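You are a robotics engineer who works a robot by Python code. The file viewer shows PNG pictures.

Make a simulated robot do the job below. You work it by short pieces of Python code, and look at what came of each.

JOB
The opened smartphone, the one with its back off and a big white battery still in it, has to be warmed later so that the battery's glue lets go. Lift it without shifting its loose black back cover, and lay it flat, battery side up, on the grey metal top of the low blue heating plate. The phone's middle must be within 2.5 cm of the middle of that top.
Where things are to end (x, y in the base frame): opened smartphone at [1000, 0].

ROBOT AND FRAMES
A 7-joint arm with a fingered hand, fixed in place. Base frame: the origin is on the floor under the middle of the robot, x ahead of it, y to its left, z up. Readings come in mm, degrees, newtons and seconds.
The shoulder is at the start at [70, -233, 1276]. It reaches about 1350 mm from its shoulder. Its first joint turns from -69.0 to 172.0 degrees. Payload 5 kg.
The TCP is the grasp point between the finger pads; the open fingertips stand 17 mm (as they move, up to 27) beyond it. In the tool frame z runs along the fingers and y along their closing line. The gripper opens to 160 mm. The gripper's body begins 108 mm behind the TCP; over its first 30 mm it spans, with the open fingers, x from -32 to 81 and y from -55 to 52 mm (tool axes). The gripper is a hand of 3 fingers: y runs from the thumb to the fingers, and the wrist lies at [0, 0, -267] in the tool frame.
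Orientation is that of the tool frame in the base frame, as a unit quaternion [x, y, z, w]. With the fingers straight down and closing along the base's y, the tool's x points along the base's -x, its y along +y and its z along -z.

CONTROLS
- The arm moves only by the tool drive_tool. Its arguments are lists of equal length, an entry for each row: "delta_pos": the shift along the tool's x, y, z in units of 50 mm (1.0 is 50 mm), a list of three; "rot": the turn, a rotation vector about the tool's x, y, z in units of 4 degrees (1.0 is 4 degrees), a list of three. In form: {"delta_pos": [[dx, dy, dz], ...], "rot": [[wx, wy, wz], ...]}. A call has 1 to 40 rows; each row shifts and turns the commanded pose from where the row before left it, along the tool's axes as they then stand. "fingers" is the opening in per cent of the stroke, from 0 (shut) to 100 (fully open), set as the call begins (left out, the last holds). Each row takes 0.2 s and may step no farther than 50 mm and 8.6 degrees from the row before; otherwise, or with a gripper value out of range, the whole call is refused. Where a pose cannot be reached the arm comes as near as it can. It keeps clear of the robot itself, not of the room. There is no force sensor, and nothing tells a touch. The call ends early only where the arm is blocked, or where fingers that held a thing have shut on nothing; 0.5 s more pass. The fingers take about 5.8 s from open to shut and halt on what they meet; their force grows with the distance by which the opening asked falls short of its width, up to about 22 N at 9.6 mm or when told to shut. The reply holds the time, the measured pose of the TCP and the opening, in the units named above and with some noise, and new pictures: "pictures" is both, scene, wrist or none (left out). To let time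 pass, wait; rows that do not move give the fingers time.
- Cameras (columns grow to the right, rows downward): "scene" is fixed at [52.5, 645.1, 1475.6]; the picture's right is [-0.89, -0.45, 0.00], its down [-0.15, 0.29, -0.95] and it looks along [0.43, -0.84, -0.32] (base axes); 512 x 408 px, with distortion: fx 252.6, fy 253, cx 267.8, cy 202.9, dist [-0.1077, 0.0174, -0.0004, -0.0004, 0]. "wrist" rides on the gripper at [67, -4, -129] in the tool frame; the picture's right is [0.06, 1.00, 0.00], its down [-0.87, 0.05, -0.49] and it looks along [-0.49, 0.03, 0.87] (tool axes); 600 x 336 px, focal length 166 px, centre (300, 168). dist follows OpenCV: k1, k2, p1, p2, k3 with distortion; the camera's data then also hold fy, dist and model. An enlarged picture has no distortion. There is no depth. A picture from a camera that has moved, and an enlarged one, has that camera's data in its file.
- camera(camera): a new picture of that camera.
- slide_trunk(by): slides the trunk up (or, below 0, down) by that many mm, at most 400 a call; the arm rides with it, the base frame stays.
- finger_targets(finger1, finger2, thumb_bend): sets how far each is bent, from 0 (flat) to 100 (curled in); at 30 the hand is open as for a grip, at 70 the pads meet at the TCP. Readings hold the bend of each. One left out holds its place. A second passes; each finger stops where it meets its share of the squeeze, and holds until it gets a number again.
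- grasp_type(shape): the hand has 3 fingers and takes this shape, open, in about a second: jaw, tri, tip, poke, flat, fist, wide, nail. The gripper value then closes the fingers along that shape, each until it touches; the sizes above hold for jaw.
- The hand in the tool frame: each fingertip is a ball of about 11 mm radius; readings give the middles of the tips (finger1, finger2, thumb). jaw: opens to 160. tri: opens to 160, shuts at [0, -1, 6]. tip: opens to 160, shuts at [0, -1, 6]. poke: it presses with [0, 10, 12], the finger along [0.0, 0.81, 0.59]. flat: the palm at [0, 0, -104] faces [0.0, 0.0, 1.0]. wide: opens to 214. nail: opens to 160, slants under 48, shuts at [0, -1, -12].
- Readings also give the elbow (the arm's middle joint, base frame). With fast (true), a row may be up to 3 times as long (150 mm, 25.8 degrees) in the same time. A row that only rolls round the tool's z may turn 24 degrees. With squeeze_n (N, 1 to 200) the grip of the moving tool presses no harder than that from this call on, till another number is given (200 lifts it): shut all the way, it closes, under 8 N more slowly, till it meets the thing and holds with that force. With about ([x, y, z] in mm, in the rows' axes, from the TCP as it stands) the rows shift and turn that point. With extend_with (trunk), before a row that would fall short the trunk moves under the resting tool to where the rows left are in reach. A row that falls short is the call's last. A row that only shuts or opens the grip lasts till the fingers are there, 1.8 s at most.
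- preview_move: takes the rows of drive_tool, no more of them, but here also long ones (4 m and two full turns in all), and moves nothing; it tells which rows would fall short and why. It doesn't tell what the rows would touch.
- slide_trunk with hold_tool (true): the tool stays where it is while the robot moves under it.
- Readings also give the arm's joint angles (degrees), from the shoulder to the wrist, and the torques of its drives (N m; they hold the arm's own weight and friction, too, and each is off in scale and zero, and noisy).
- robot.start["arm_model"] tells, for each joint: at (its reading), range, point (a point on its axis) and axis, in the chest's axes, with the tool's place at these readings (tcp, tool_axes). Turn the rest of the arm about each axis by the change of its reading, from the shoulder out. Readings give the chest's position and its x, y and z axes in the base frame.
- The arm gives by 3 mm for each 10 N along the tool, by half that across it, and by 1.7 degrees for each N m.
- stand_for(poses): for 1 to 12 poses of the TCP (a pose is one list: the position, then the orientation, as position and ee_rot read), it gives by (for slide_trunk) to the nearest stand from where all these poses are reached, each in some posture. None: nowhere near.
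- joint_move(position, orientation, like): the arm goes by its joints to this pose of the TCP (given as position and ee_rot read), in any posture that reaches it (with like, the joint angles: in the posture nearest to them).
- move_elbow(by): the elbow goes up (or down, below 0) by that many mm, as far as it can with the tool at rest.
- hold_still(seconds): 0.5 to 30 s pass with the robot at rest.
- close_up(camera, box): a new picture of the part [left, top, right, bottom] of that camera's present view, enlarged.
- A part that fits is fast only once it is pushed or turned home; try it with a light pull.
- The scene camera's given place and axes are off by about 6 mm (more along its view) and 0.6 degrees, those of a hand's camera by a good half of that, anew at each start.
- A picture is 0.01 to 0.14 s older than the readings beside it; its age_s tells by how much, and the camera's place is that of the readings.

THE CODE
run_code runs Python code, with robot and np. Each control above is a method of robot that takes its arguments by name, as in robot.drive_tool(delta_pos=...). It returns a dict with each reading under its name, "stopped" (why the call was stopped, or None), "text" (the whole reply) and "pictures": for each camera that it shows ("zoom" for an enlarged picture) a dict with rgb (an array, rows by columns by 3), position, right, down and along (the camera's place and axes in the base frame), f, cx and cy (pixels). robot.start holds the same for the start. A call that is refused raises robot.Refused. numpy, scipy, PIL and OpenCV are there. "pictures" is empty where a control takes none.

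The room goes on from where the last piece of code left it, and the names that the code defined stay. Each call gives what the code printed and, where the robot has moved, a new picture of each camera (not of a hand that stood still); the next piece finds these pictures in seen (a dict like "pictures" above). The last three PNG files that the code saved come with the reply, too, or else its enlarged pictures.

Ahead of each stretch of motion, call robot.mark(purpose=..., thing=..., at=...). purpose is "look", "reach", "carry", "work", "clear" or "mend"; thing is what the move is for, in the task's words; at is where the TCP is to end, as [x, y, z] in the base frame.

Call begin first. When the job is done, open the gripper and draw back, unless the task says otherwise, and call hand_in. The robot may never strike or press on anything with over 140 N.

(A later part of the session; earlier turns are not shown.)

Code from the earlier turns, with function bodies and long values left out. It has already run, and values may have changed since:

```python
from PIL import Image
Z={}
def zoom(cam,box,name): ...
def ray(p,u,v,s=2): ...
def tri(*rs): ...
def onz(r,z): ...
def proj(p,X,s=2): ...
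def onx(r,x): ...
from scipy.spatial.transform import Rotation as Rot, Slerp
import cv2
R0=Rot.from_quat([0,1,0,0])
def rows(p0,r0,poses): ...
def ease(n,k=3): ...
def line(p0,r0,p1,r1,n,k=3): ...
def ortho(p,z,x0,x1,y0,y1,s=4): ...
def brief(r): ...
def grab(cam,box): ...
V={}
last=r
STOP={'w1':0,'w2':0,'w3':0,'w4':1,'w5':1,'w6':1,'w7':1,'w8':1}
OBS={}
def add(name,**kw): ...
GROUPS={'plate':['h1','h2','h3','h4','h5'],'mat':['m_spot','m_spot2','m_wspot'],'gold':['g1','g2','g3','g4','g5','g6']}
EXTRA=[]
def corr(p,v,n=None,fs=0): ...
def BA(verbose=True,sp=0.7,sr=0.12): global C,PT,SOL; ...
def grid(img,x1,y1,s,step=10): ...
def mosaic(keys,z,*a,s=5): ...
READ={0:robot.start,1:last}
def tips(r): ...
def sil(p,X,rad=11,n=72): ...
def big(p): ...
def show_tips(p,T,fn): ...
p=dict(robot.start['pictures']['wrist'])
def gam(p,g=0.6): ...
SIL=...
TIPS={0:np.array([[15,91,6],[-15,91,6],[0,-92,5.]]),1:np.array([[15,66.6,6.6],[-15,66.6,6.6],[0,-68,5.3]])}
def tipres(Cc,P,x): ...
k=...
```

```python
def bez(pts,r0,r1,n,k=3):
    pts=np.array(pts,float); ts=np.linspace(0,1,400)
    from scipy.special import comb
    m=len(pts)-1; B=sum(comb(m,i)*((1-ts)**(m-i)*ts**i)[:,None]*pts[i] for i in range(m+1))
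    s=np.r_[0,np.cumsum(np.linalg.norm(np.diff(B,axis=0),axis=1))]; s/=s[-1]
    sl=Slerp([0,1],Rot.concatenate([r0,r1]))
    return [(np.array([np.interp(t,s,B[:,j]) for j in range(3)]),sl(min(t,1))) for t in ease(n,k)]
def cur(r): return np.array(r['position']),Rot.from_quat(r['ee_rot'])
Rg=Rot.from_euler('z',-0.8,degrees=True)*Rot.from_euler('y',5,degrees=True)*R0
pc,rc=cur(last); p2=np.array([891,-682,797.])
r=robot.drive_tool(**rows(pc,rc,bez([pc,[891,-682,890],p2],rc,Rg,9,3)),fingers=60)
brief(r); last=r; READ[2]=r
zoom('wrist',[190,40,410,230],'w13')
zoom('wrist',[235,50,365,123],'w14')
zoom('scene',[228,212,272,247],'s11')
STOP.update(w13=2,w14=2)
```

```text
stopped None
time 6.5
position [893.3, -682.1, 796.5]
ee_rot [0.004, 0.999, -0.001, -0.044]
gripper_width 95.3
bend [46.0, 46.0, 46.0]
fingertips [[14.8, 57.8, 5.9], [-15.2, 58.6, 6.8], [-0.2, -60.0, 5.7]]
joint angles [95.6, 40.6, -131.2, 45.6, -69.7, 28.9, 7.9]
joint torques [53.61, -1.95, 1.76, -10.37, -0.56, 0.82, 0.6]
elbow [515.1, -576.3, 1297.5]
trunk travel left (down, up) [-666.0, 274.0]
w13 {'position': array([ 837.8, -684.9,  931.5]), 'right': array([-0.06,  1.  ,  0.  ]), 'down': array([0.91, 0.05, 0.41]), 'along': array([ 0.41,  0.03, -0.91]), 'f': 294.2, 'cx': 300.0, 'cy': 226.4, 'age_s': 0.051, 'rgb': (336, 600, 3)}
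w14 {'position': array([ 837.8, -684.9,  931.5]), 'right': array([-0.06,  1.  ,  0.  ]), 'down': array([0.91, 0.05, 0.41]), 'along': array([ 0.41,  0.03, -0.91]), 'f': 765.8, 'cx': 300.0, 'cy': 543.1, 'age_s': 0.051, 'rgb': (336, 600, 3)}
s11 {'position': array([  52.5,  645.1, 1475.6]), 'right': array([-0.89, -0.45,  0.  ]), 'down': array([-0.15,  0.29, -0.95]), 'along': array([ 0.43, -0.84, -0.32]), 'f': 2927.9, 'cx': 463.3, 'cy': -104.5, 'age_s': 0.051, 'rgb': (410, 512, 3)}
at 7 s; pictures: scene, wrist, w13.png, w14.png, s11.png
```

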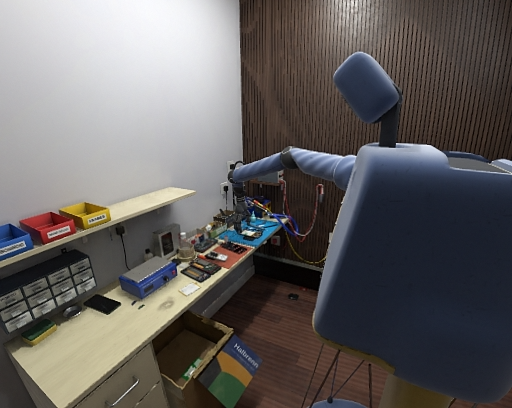

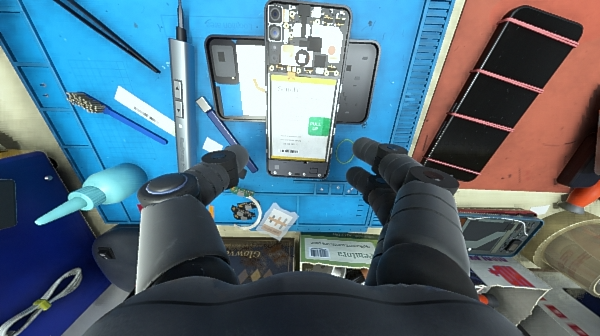

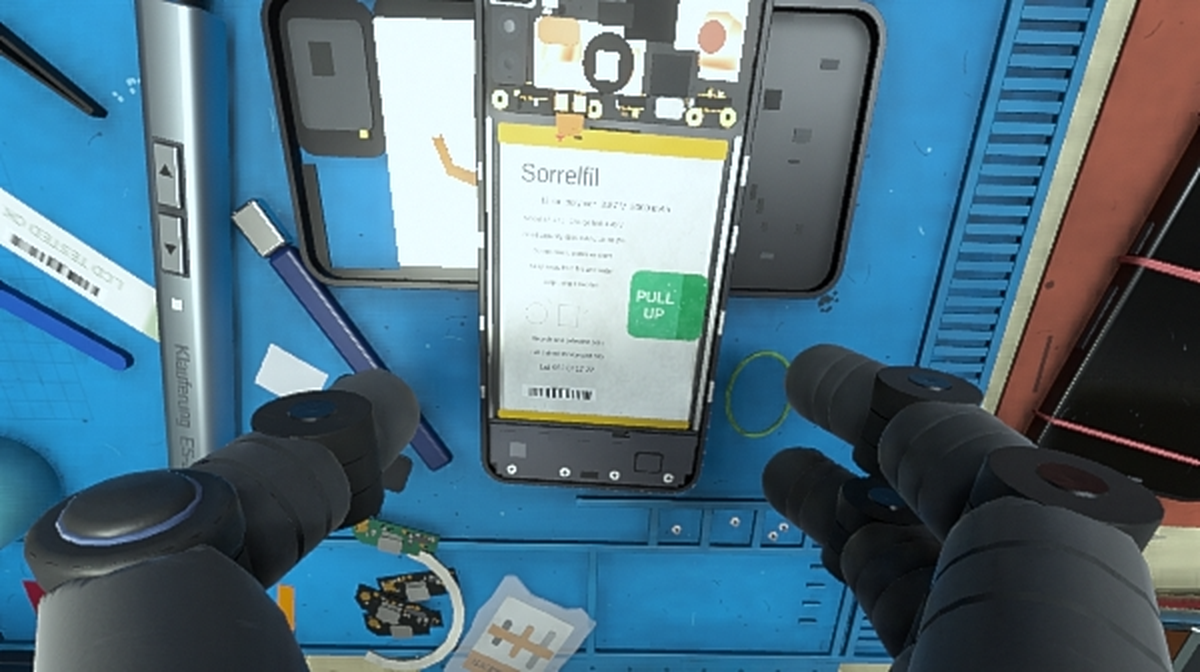

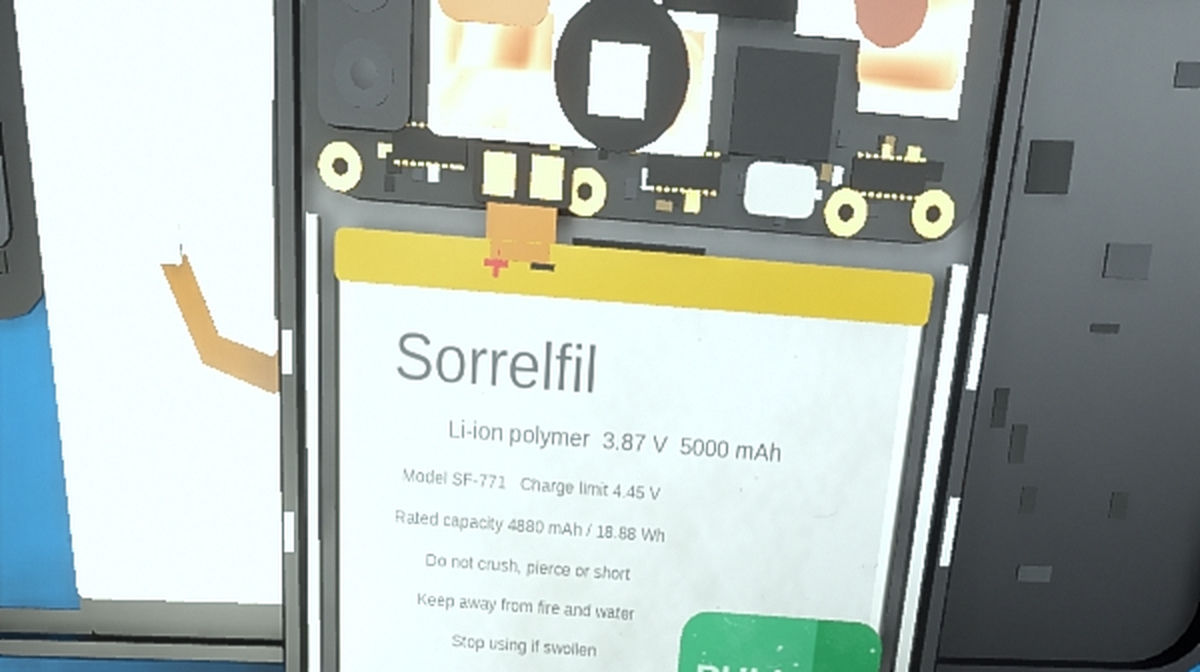

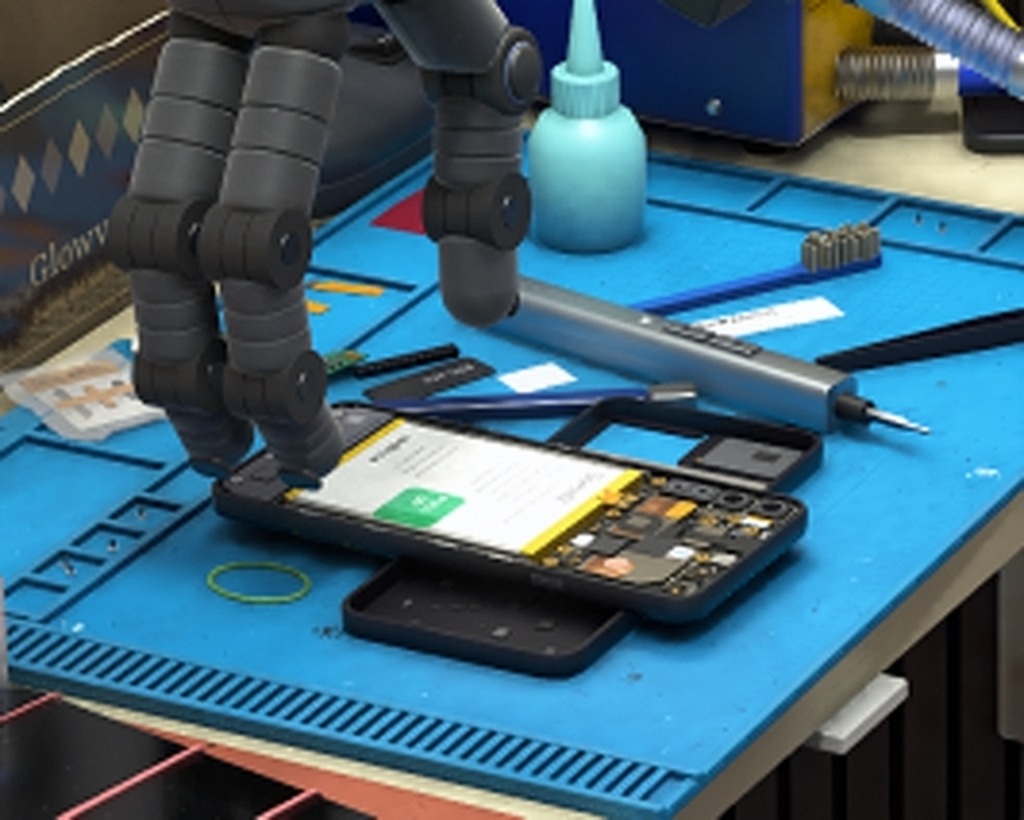

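```python
zoom('wrist',[200,128,310,190],'w15')
zoom('wrist',[300,120,430,193],'w16')
zoom('wrist',[255,0,385,73],'w17')
STOP.update(w15=2,w16=2,w17=2)
```

```text
w15 {'position': array([ 837.8, -684.9,  931.5]), 'right': array([-0.06,  1.  ,  0.  ]), 'down': array([0.91, 0.05, 0.41]), 'along': array([ 0.41,  0.03, -0.91]), 'f': 901.6, 'cx': 543.9, 'cy': 216.8, 'age_s': 0.051, 'rgb': (336, 600, 3)}
w16 {'position': array([ 837.8, -684.9,  931.5]), 'right': array([-0.06,  1.  ,  0.  ]), 'down': array([0.91, 0.05, 0.41]), 'along': array([ 0.41,  0.03, -0.91]), 'f': 765.8, 'cx': 0.8, 'cy': 220.9, 'age_s': 0.051, 'rgb': (336, 600, 3)}
w17 {'position': array([ 837.8, -684.9,  931.5]), 'right': array([-0.06,  1.  ,  0.  ]), 'down': array([0.91, 0.05, 0.41]), 'along': array([ 0.41,  0.03, -0.91]), 'f': 765.8, 'cx': 207.9, 'cy': 773.3, 'age_s': 0.051, 'rgb': (336, 600, 3)}
at 7 s; pictures: w15.png, w16.png, w17.png
```

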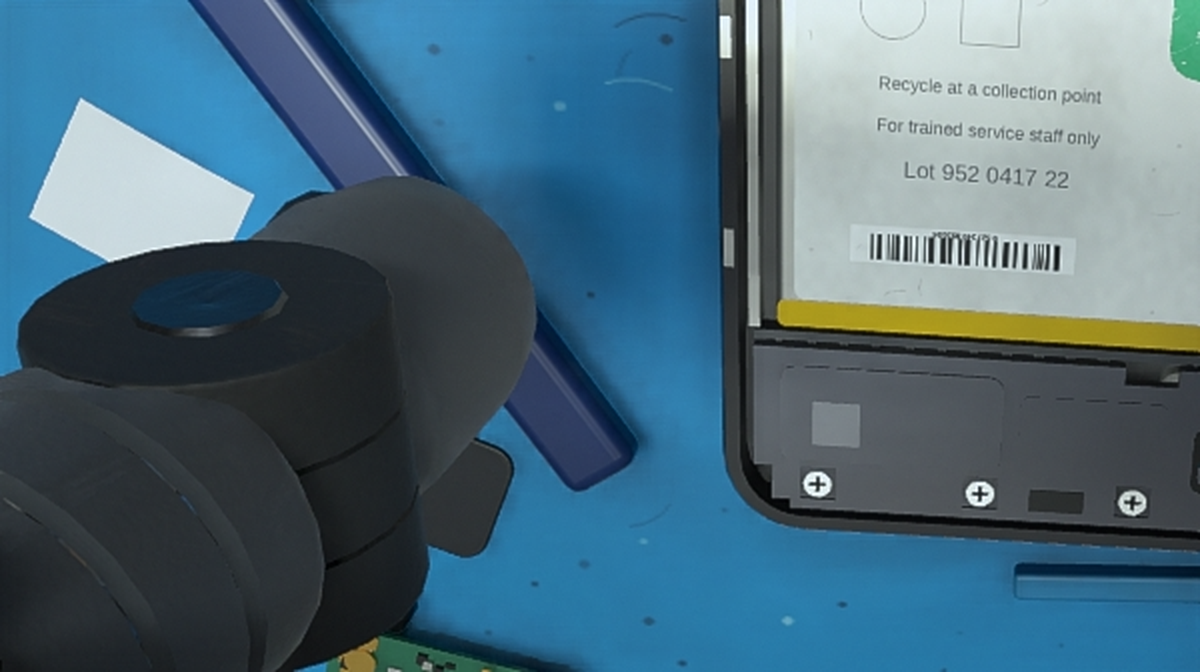

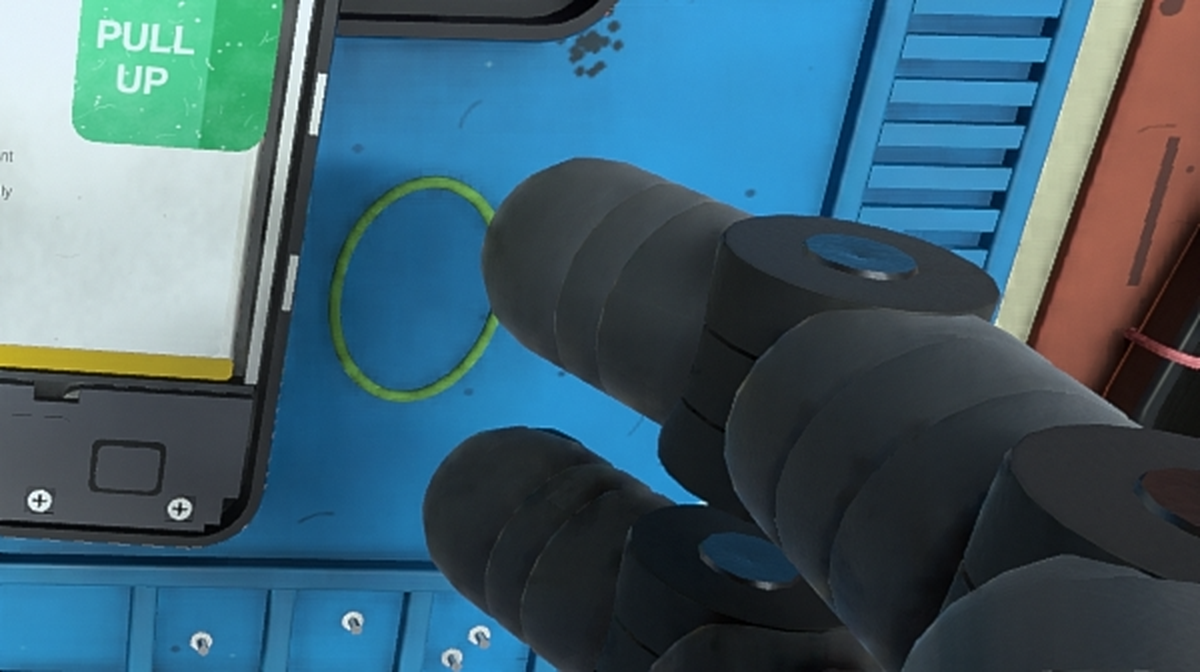

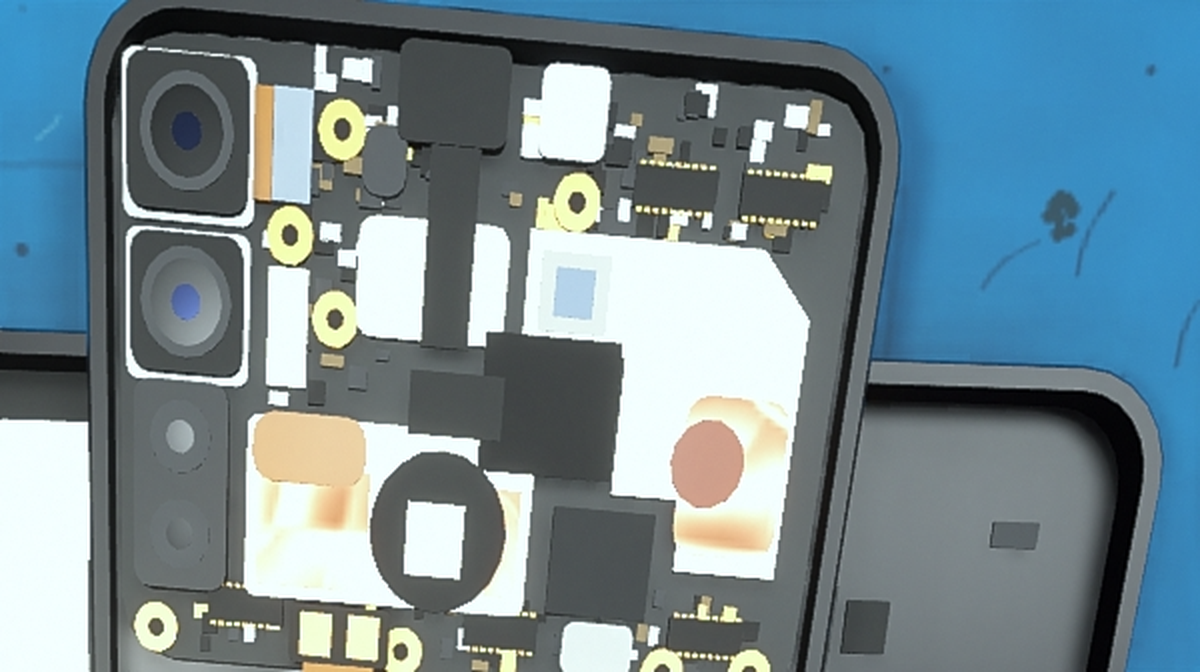

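```python
add('pink',w17=(707,463)); add('white',w14=(780,189)); add('cam1',w17=(187,130)); add('cam2',w17=(186,301))
add('g1',w14=(340,166),w17=(156,626)); add('g2',w14=(933,213)); add('g3',w14=(846,212)); add('g4',w17=(577,202)); add('g5',w17=(342,129)); add('g6',w14=(585,191))
add('m_spot',w17=(1060,212)); add('m_spot2',w16=(594,46))
add('sc1',w1=(391,560),w15=(817,484)); add('sc2',w1=(445,564),w15=(980,493)); add('sc3',w1=(495,566),w15=(1132,502),w16=(39,500)); add('sc4',w1=(549,570),w16=(179,509))
add('labA',w7=(94,238),w15=(81,97),w3=(194,546)); add('labB',w7=(194,290),w15=(254,194),w3=(299,585)); add('labC',w7=(74,302),w15=(30,217),w3=(200,593))
add('m_d1',w7=(353,245),w15=(560,106)); add('m_d2',w7=(274,215),w15=(433,49)); add('m_d3',w7=(1114,268),w16=(750,193))
add('plus',w6=(474,410),w14=(496,265),w3=(319,339)); add('cv1',w6=(870,576),w14=(1034,573),w3=(770,447))
add('tabR',w16=(291,282),w3=(734,617)); add('tabR2',w16=(318,104),w3=(686,541)); add('tabL',w15=(728,248),w7=(425,320))
OBS['batC'].pop('s1',None)
GROUPS['mat']+=['m_d1','m_d2','m_d3']; GROUPS['sc']=['sc1','sc2','sc3','sc4']
TIPS[2]=np.array([[15,58.3,6.2],[-15,58.7,6.4],[0,-60,5.4]])
SIL+=[('w15',2,2,[(400,177),(440,184),(490,217),(520,258),(535,305),(528,355)]),
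('w16',2,0,[(585,157),(540,172),(500,208),(483,255),(490,302)]),('w16',2,1,[(520,427),(478,433),(442,462),(424,510),(430,552)]),
('s11',2,2,[(441,285),(452,314),(480,326),(506,316),(518,280)]),('s11',2,0,[(345,445),(337,468)]),('s11',2,1,[(253,437),(246,457)])]
BA(); print(tipres(C,PT,SOL))
im=mosaic(['w13','w17','w14','w15','w16'],757.5,750,950,-790,-590)
Image.fromarray(im).save('a.png')
show_tips(gam(C['s11']),tips(last),'b.png')
```

```text
cost 36.694068026536456 n 206
hand [-0.25 -0.82 -6.21  0.1   0.1   0.09] [0.3  0.43 0.65 0.14 0.1  0.1 ]
scene [ 6.82  3.17 -3.91  0.7   0.3   0.15] [2.54 2.39 3.59 0.08 0.09 0.13] f% [-0.12  0.06]
[[ 0.06 -0.05  0.32  0.06  0.06  0.05]
 [ 0.38 -0.03 -0.09  0.    0.07 -0.04]
 [-0.32  0.1  -0.18 -0.05 -0.12 -0.02]]
h1 [967.79  83.3  827.28] [1.26 0.9  0.97] {'s2': 0.5, 'w2': 0.2}
h2 [967.88 -72.96 827.29] [0.99 0.74 0.92] {'s2': 0.3, 'w2': 0.1, 'w8': 0.1}
h3 [1032.92  -73.06  827.29] [1.07 0.78 0.95] {'s2': 0.6, 'w2': 0.4, 'w8': 0.1}
h4 [1033.13   83.26  827.23] [1.28 0.94 1.  ] {'s2': 0.7, 'w2': 0.6, 'w8': 0.3}
h5 [968.19  70.33 827.29] [1.2  0.9  0.97] {'w2': 0.1, 'w8': 0.1}
pcb [951.78 140.19 741.03] [1.68 1.   1.63] {'s2': 0.7, 'w2': 0.3}
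pink [ 797.67 -657.86  756.06] [0.65 0.6  0.75] {'s1': 1.4, 'w1': 2.8, 'w3': 0.7, 'w6': 0.7, 'w17': 0.6}
white [ 814.17 -667.14  756.27] [0.65 0.61 0.76] {'s1': 1.8, 'w1': 0.6, 'w3': 0.8, 'w6': 0.4, 'w14': 0.2}
cam1 [ 775.46 -708.55  756.88] [0.67 0.66 0.8 ] {'s1': 1.0, 'w3': 0.8, 'w6': 1.8, 'w17': 0.5}
cam2 [ 788.   -708.69  757.09] [0.67 0.66 0.8 ] {'s1': 0.3, 'w3': 0.2, 'w6': 0.7, 'w17': 0.3}
g1 [ 814.51 -712.09  755.85] [0.67 0.65 0.77] {'w3': 0.7, 'w6': 0.8, 'w14': 0.1, 'w17': 0.4}
g2 [ 815.41 -651.07  755.84] [0.65 0.6  0.75] {'w3': 0.3, 'w6': 0.6, 'w14': 0.5}
g3 [ 815.82 -660.07  755.88] [0.65 0.6  0.75] {'w3': 0.5, 'w6': 0.4, 'w14': 0.5}
g4 [ 778.33 -672.56  755.94] [0.66 0.62 0.76] {'w3': 0.7, 'w6': 0.4, 'w17': 0.2}
g5 [ 774.27 -694.52  755.95] [0.67 0.64 0.77] {'w3': 1.9, 'w6': 0.6, 'w17': 0.6}
g6 [ 815.4  -687.02  755.86] [0.66 0.63 0.76] {'w3': 0.2, 'w6': 0.7, 'w14': 0.6}
batC [ 904.5  -713.64  757.5 ] [0.76 0.85 0.89] {'w1': 0.4, 'w3': 1.3, 'w7': 1.2}
m_ring [ 896.59 -625.18  743.18] [0.74 0.71 0.89] {'s1': 0.5, 'w1': 0.3, 'w7': 0.1}
m_spot [ 772.23 -622.97  741.97] [0.66 0.6  0.74] {'s1': 0.9, 'w1': 1.5, 'w3': 2.0, 'w6': 1.1, 'w17': 1.7}
m_spot2 [ 863.53 -608.74  742.1 ] [0.68 0.58 0.74] {'s1': 0.2, 'w1': 2.6, 'w3': 2.1, 'w6': 0.9, 'w16': 3.8}
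m_label [ 899.53 -786.63  742.14] [0.82 1.04 0.98] {'s1': 1.0, 'w1': 0.7, 'w3': 0.4, 'w7': 0.8}
m_wspot [ 928.38 -579.76  742.02] [0.77 0.64 0.75] {'s1': 0.7, 'w1': 0.4, 'w7': 0.4}
redmat [ 740.67 -539.62  740.72] [0.7  0.74 0.88] {'s1': 1.3, 'w1': 0.8, 'w4': 0.4}
sc1 [ 923.22 -709.81  756.73] [0.74 0.68 0.79] {'w1': 0.3, 'w15': 0.1}
sc2 [ 923.45 -691.69  756.7 ] [0.73 0.66 0.78] {'w1': 0.8, 'w15': 0.3}
sc3 [ 923.67 -674.73  756.69] [0.72 0.63 0.78] {'w1': 0.3, 'w15': 0.1, 'w16': 0.1}
sc4 [ 924.04 -656.23  756.72] [0.72 0.63 0.78] {'w1': 0.3, 'w16': 0.1}
labA [ 887.71 -791.7   741.86] [0.78 0.88 0.93] {'w7': 0.4, 'w15': 0.2, 'w3': 0.6}
labB [ 897.8  -774.44  741.64] [0.77 0.82 0.9 ] {'w7': 0.4, 'w15': 0.3, 'w3': 0.1}
labC [ 901.52 -799.41  742.41] [0.8  0.92 0.95] {'w7': 1.3, 'w15': 0.7, 'w3': 1.6}
m_d1 [ 885.91 -739.49  742.02] [0.74 0.72 0.77] {'w7': 0.7, 'w15': 0.4}
m_d2 [ 880.35 -752.93  742.12] [0.74 0.75 0.77] {'w7': 5.0, 'w15': 1.6}
m_d3 [ 881.58 -584.13  742.01] [0.69 0.59 0.76] {'w7': 0.5, 'w16': 0.4}
plus [ 822.7 -695.9  757.2] [0.66 0.64 0.79] {'w6': 0.4, 'w14': 0.5, 'w3': 0.6}
cv1 [ 851.02 -631.2   743.69] [0.67 0.59 0.77] {'w6': 0.9, 'w14': 0.3, 'w3': 0.4}
tabR [ 891.27 -646.08  758.7 ] [0.69 0.61 0.76] {'w16': 1.3, 'w3': 3.9}
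tabR2 [ 869.99 -645.5   757.56] [0.67 0.6  0.76] {'w16': 0.5, 'w3': 1.0}
tabL [ 896.21 -718.89  756.68] [0.76 0.71 1.12] {'w15': 0.0, 'w7': 0.0}
[-0.34 -0.24 -0.31 -0.11  0.38  0.53 -0.11 -0.07 -0.15 -0.13 -0.23 -0.25
 -0.52 -0.11  0.03 -0.09 -0.25 -0.04  0.02  0.11 -0.5  -0.58 -0.52 -0.42
 -0.24  0.36  0.46  0.53 -1.07 -0.15  0.42  0.48  0.52  0.23 -0.2  -0.29
 -0.89 -0.21 -0.21  0.04 -0.08  0.28  0.35 -0.07 -0.41 -0.98  0.41  0.75
  0.68  0.65  0.77  0.53  0.57  0.46  0.31 -0.03 -0.44 -0.04  0.55  0.54
  0.31  0.13  0.04 -0.09 -0.06 -0.01 -0.05  0.24  0.61 -0.24  0.28]
at 7 s; pictures: a.png, b.png
```

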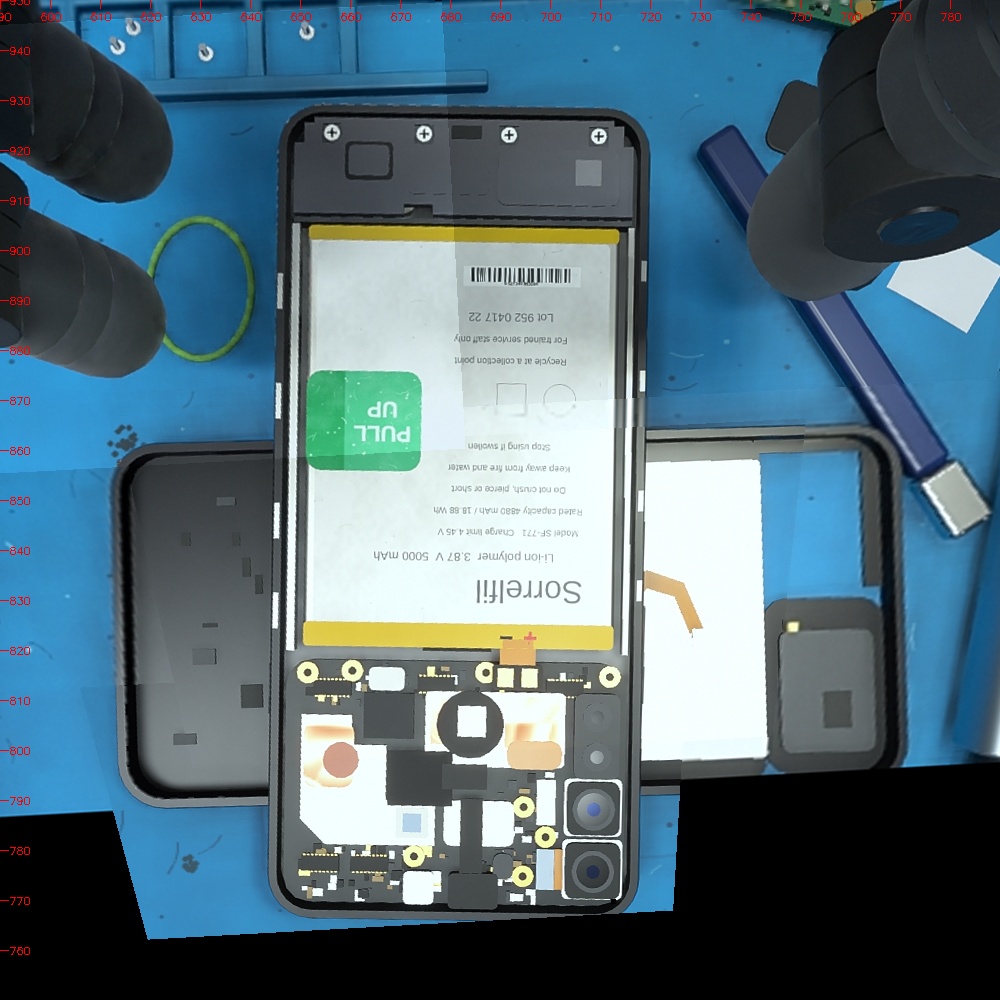

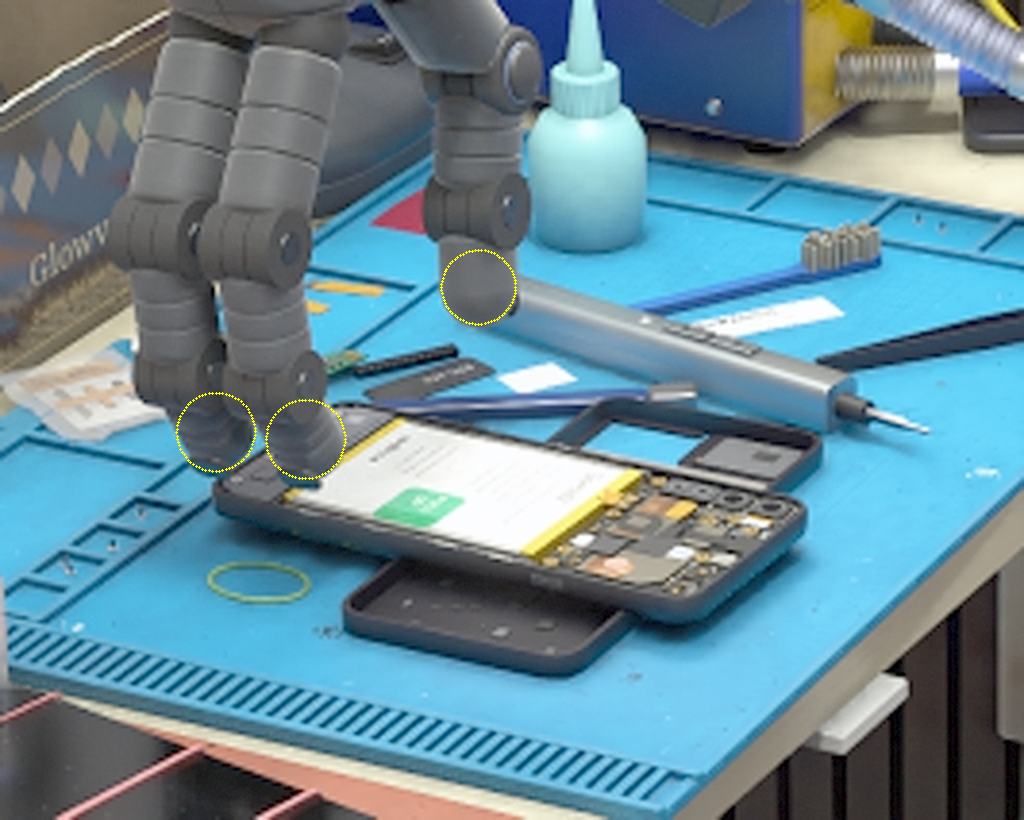

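```python
r=robot.preview_move(delta_pos=[[0,0,0]],rot=[[0,0,0]]); print(r['text']); print(tips(last)); print(r.keys())
print(np.degrees((cur(last)[1]*Rg.inv()).as_rotvec()))
def tcp_from_cam(p):
    Mt=np.array([[0.0633,0.998,0.0004],[-0.8687,0.0553,-0.4922],[-0.4912,0.0308,0.8705]]).T
    M=np.stack([p['right'],p['down'],p['along']],1); R=Rot.from_matrix(M@Mt.T)
    return p['position']-R.apply([66.6,-4.1,-129.4]),R
for k in ('w1','w4','w13'):
    a,b=tcp_from_cam(Z[k]); print(a,np.degrees((b*R0.inv()).as_rotvec()))
```

```text
every row is in reach
fingertips at the last pose, as now bent (base frame): [[878.0, -625.0, 793.0], [908.0, -625.0, 790.0], [891.0, -743.0, 793.0]]
[[ 878.5  -624.19  791.79]
 [ 908.31 -623.64  788.25]
 [ 892.52 -742.11  790.95]]
dict_keys(['stopped', 'text', 'every row is in reach', 'fingertips at the last pose, as now bent (base frame)', 'pictures'])
[-0.13  0.04  0.35]
[ 692.82   38.3  1055.96] [ 0.05  0.13 -0.11]
[ 842.74 -518.46  938.39] [ 0.06  4.8  -0.  ]
[ 892.54 -681.6   796.63] [-0.13  5.15 -0.47]
at 7 s; pictures: scene, wrist
```

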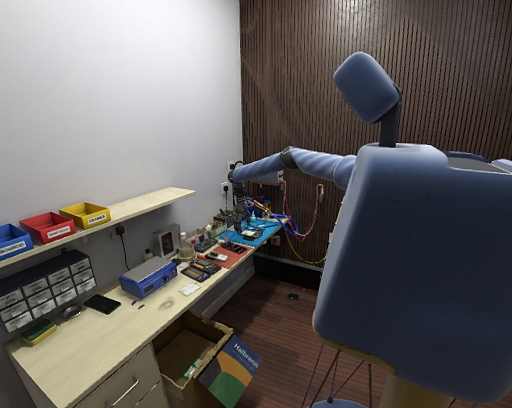

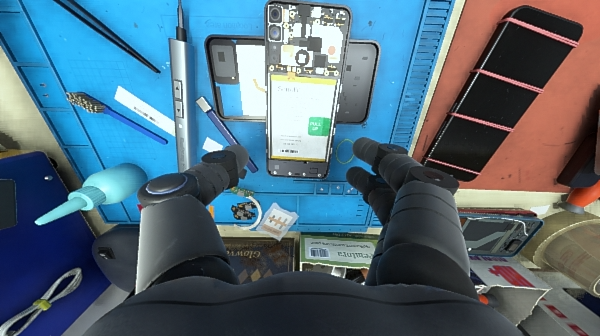

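```python
Rg=Rot.from_euler('z',-0.85,degrees=True)*Rot.from_euler('y',5,degrees=True)*R0
pc=np.array([892.7,-681.8,796.5]); rc=cur(last)[1]; pg=np.array([891.3,-682.4,762.2])
robot.mark(purpose='reach',thing='opened smartphone',at=pg.tolist())
r=robot.drive_tool(**rows(pc,rc,line(pc,rc,pg,Rg,5,2)),fingers=54)
brief(r); last=r; READ[3]=r
zoom('wrist',[200,60,400,190],'w18')
Z['w19']=grab('wrist',[235,125,365,198]); Z['w20']=grab('wrist',[235,10,365,83]); Z['w21']=grab('wrist',[170,0,410,135])
Z['s12']=grab('scene',[228,212,272,247])
STOP.update(w18=3,w19=3,w20=3,w21=3)
def cw(p): return corr(p,SOL[:6],None,SOL[12])
def cs(p): return corr(p,SOL[6:12],None,SOL[13])
def marks(p,names,fn,T=None):
    im=big(p)
    for k in names:
        u,v=proj(p,PT[k] if isinstance(k,str) else k); cv2.drawMarker(im,(int(u),int(v)),(255,0,0),cv2.MARKER_TILTED_CROSS,10)
    if T is not None:
        for X in T:
            for u,v in sil(p,X): cv2.circle(im,(int(u),int(v)),1,(255,255,0),-1)
    Image.fromarray(im).save(fn)
marks(gam(cw(Z['w19'])),PT.keys(),'a.png',tips(r)); show_tips(gam(cs(Z['s12'])),tips(r),'b.png')
print(tips(r), tcp_from_cam(Z['w18'])[0])
```

```text
stopped None
time 7.9
position [891.2, -683.1, 764.3]
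ee_rot [0.009, 0.999, 0.001, -0.043]
gripper_width 85.6
bend [49.0, 49.0, 49.0]
fingertips [[15.0, 53.2, 6.2], [-15.9, 52.5, 6.1], [-0.1, -54.8, 5.2]]
joint angles [92.1, 40.5, -127.8, 43.2, -69.6, 27.4, 6.9]
joint torques [50.64, -0.84, 0.71, -9.43, -0.73, 0.85, 0.54]
elbow [519.5, -577.3, 1269.2]
trunk travel left (down, up) [-666.0, 274.0]
w18 {'position': array([ 836.3, -686.8,  899.1]), 'right': array([-0.05,  1.  ,  0.01]), 'down': array([0.91, 0.04, 0.41]), 'along': array([ 0.41,  0.03, -0.91]), 'f': 430.0, 'cx': 300.0, 'cy': 279.1, 'age_s': 0.034, 'rgb': (336, 600, 3)}
[[ 876.69 -629.62  759.48]
 [ 907.46 -630.88  756.92]
 [ 889.86 -737.88  759.04]] [ 891.28 -683.18  764.34]
at 8 s; pictures: scene, wrist, w18.png, a.png, b.png
```

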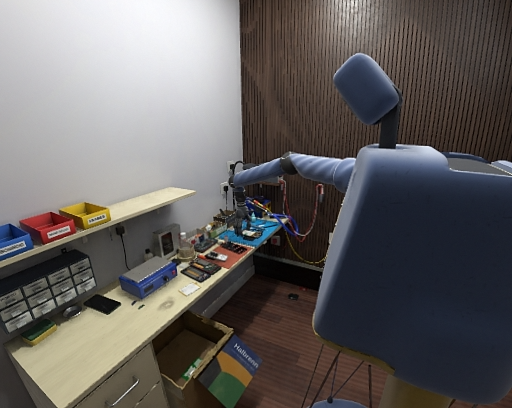

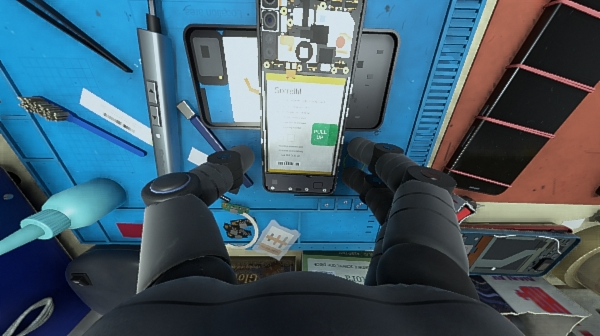

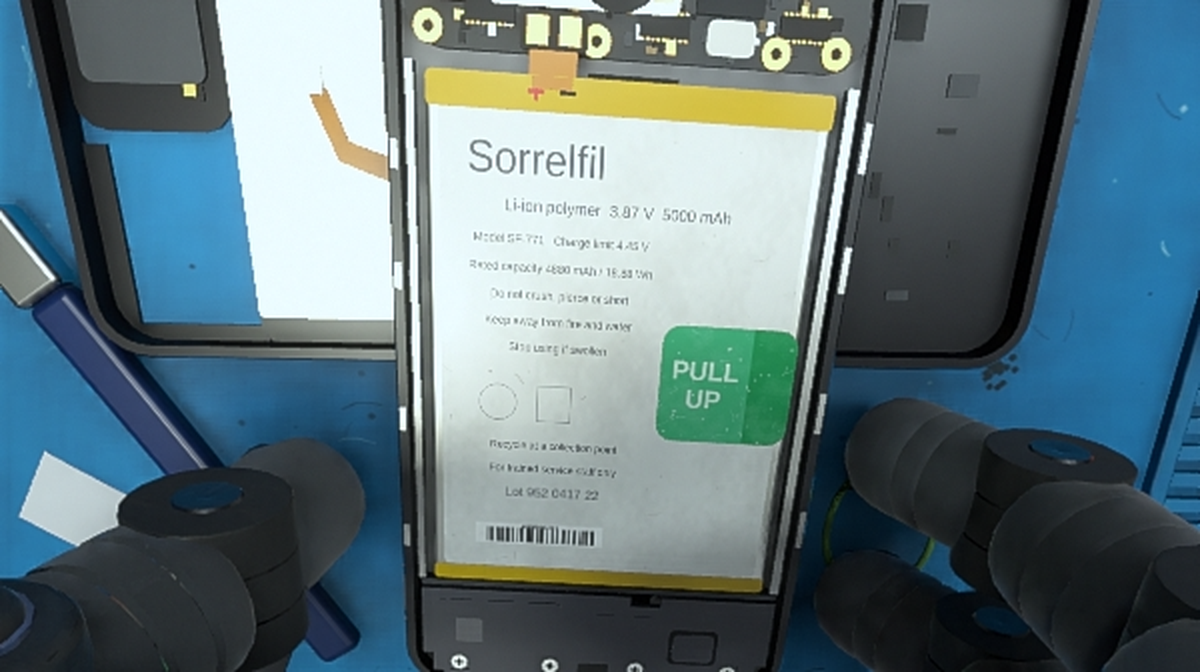

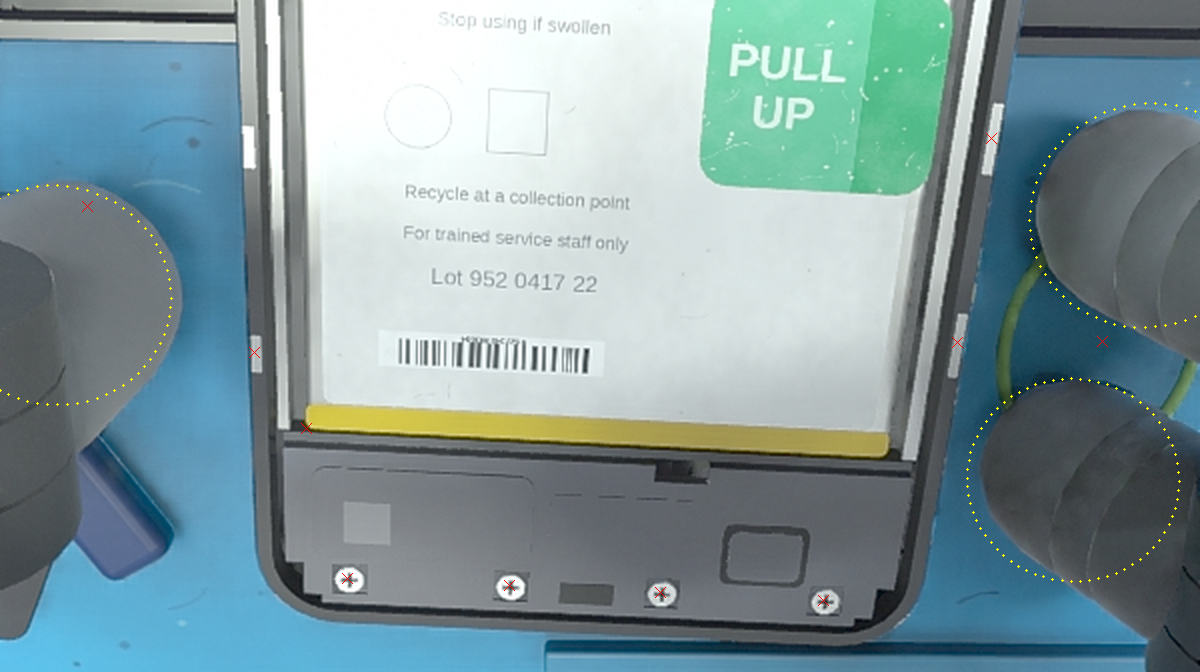

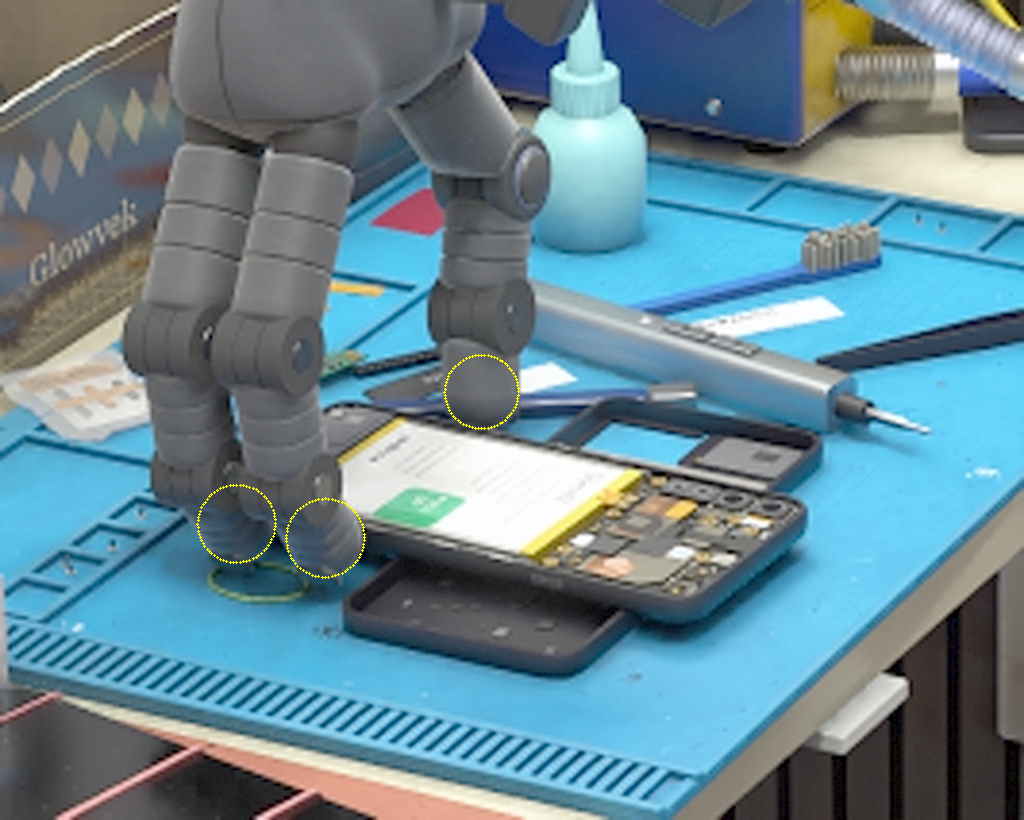

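```python
def avg(cam,box,n=6):
    ps=[grab(cam,box) for i in range(n)]; p=ps[0]; p['rgb']=np.mean([q['rgb'] for q in ps],0).astype('u1'); return p
p=cs(avg('scene',[232,228,250,242]))
T=tips(last)
Image.fromarray(big(gam(p,0.5))).save('a.png')
marks(gam(p,0.5),[np.r_[t[:2],742] for t in T]+[np.array([x,-644.3-(x-830)*0.0155,z]) for x in (800,830,855) for z in (757.5,749.5)],'b.png',T)
print(robot.preview_move(delta_pos=[[0,0,0]],rot=[[0,0,0]])['text'])
```

```text
every row is in reach
fingertips at the last pose, as now bent (base frame): [[877.0, -630.0, 758.0], [906.0, -631.0, 756.0], [889.0, -739.0, 758.0]]
at 8 s; pictures: scene, wrist, a.png, b.png
```

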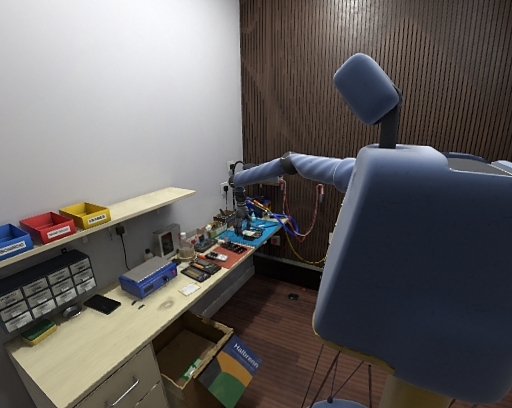

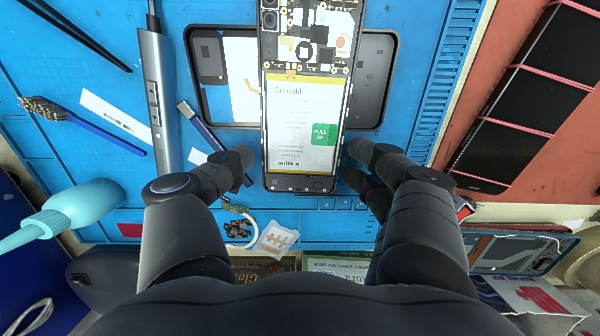

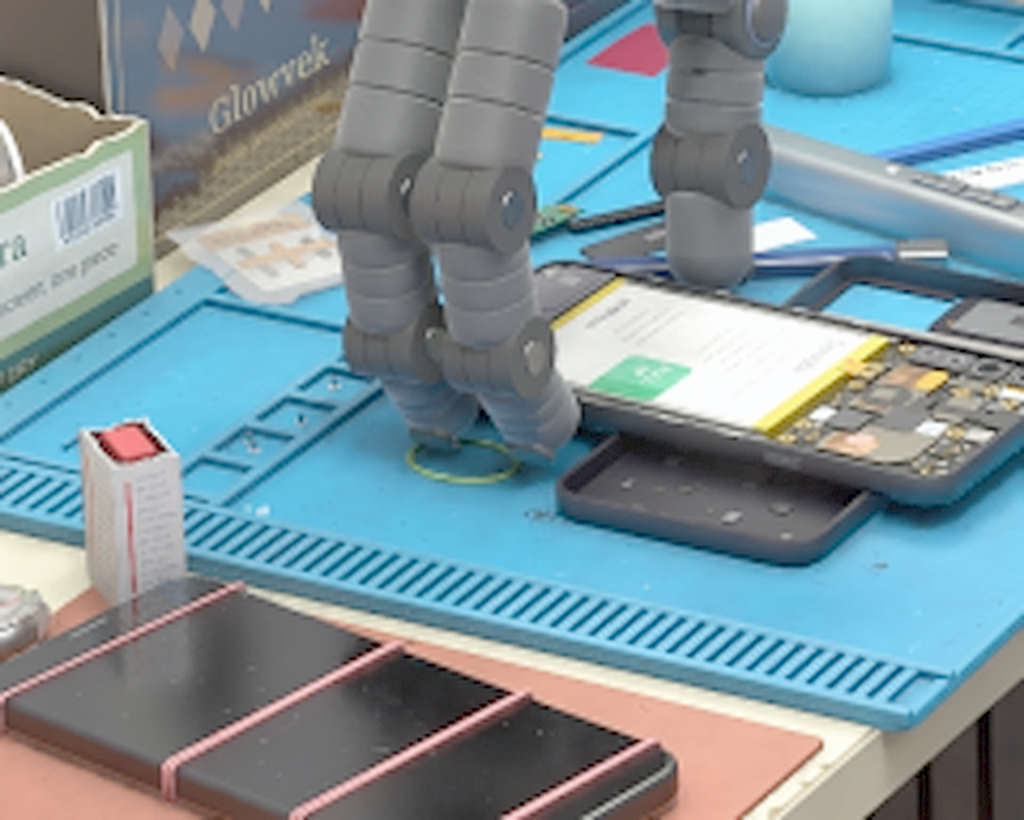

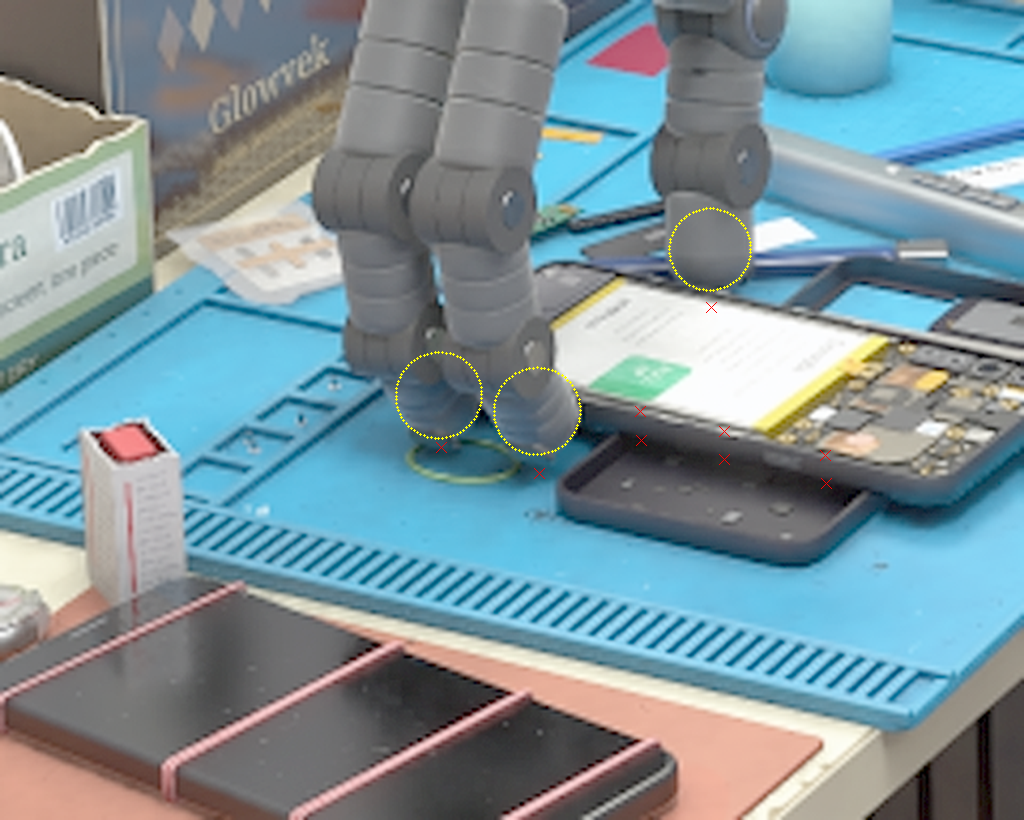

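```python
pc,rc=cur(last)
r=robot.drive_tool(**rows(pc,rc,[(pc+[0,0.9,-2.1],rc)]))
print(r['position'],r['joint torques'],tcp_from_cam(robot.camera(camera='wrist')['pictures']['wrist'])[0])
r=robot.drive_tool(delta_pos=[[0,0,0]],rot=[[0,0,0]],fingers=0)
brief(r); last=r; READ[4]=r
Z['w22']=grab('wrist',[235,125,365,198]); Z['w23']=grab('wrist',[170,0,410,135]); Z['w24']=grab('wrist',[235,10,365,83])
Z['s13']=avg('scene',[228,218,272,253],3)
marks(gam(cw(Z['w22'])),PT.keys(),'a.png',tips(r)); marks(cw(Z['w23']),PT.keys(),'b.png'); show_tips(gam(cs(Z['s13'])),tips(r),'c.png')
print(tips(r), tcp_from_cam(Z['w22'])[0])
```

```text
[892.8, -683.9, 763.7] [48.54, -1.38, 0.21, -9.18, -0.23, 0.83, 0.69] [ 893.01 -681.56  763.88]
stopped None
time 10.0
position [892.9, -680.3, 763.1]
ee_rot [0.008, 0.999, 0.009, -0.043]
gripper_width 69.1
bend [52.0, 52.0, 53.0]
fingertips [[14.1, 46.6, 6.0], [-14.7, 48.5, 5.6], [0.1, -44.6, 4.2]]
joint angles [91.8, 40.4, -127.6, 42.6, -69.5, 28.2, 6.6]
joint torques [47.98, 1.88, -1.95, -10.74, -0.73, -0.29, 0.65]
elbow [520.2, -574.0, 1266.9]
trunk travel left (down, up) [-666.0, 274.0]
[[ 879.12 -633.39  759.14]
 [ 907.88 -631.93  757.1 ]
 [ 891.69 -724.81  758.15]] [ 891.71 -681.53  764.46]
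at 10 s; pictures: scene, wrist, a.png, b.png, c.png
```

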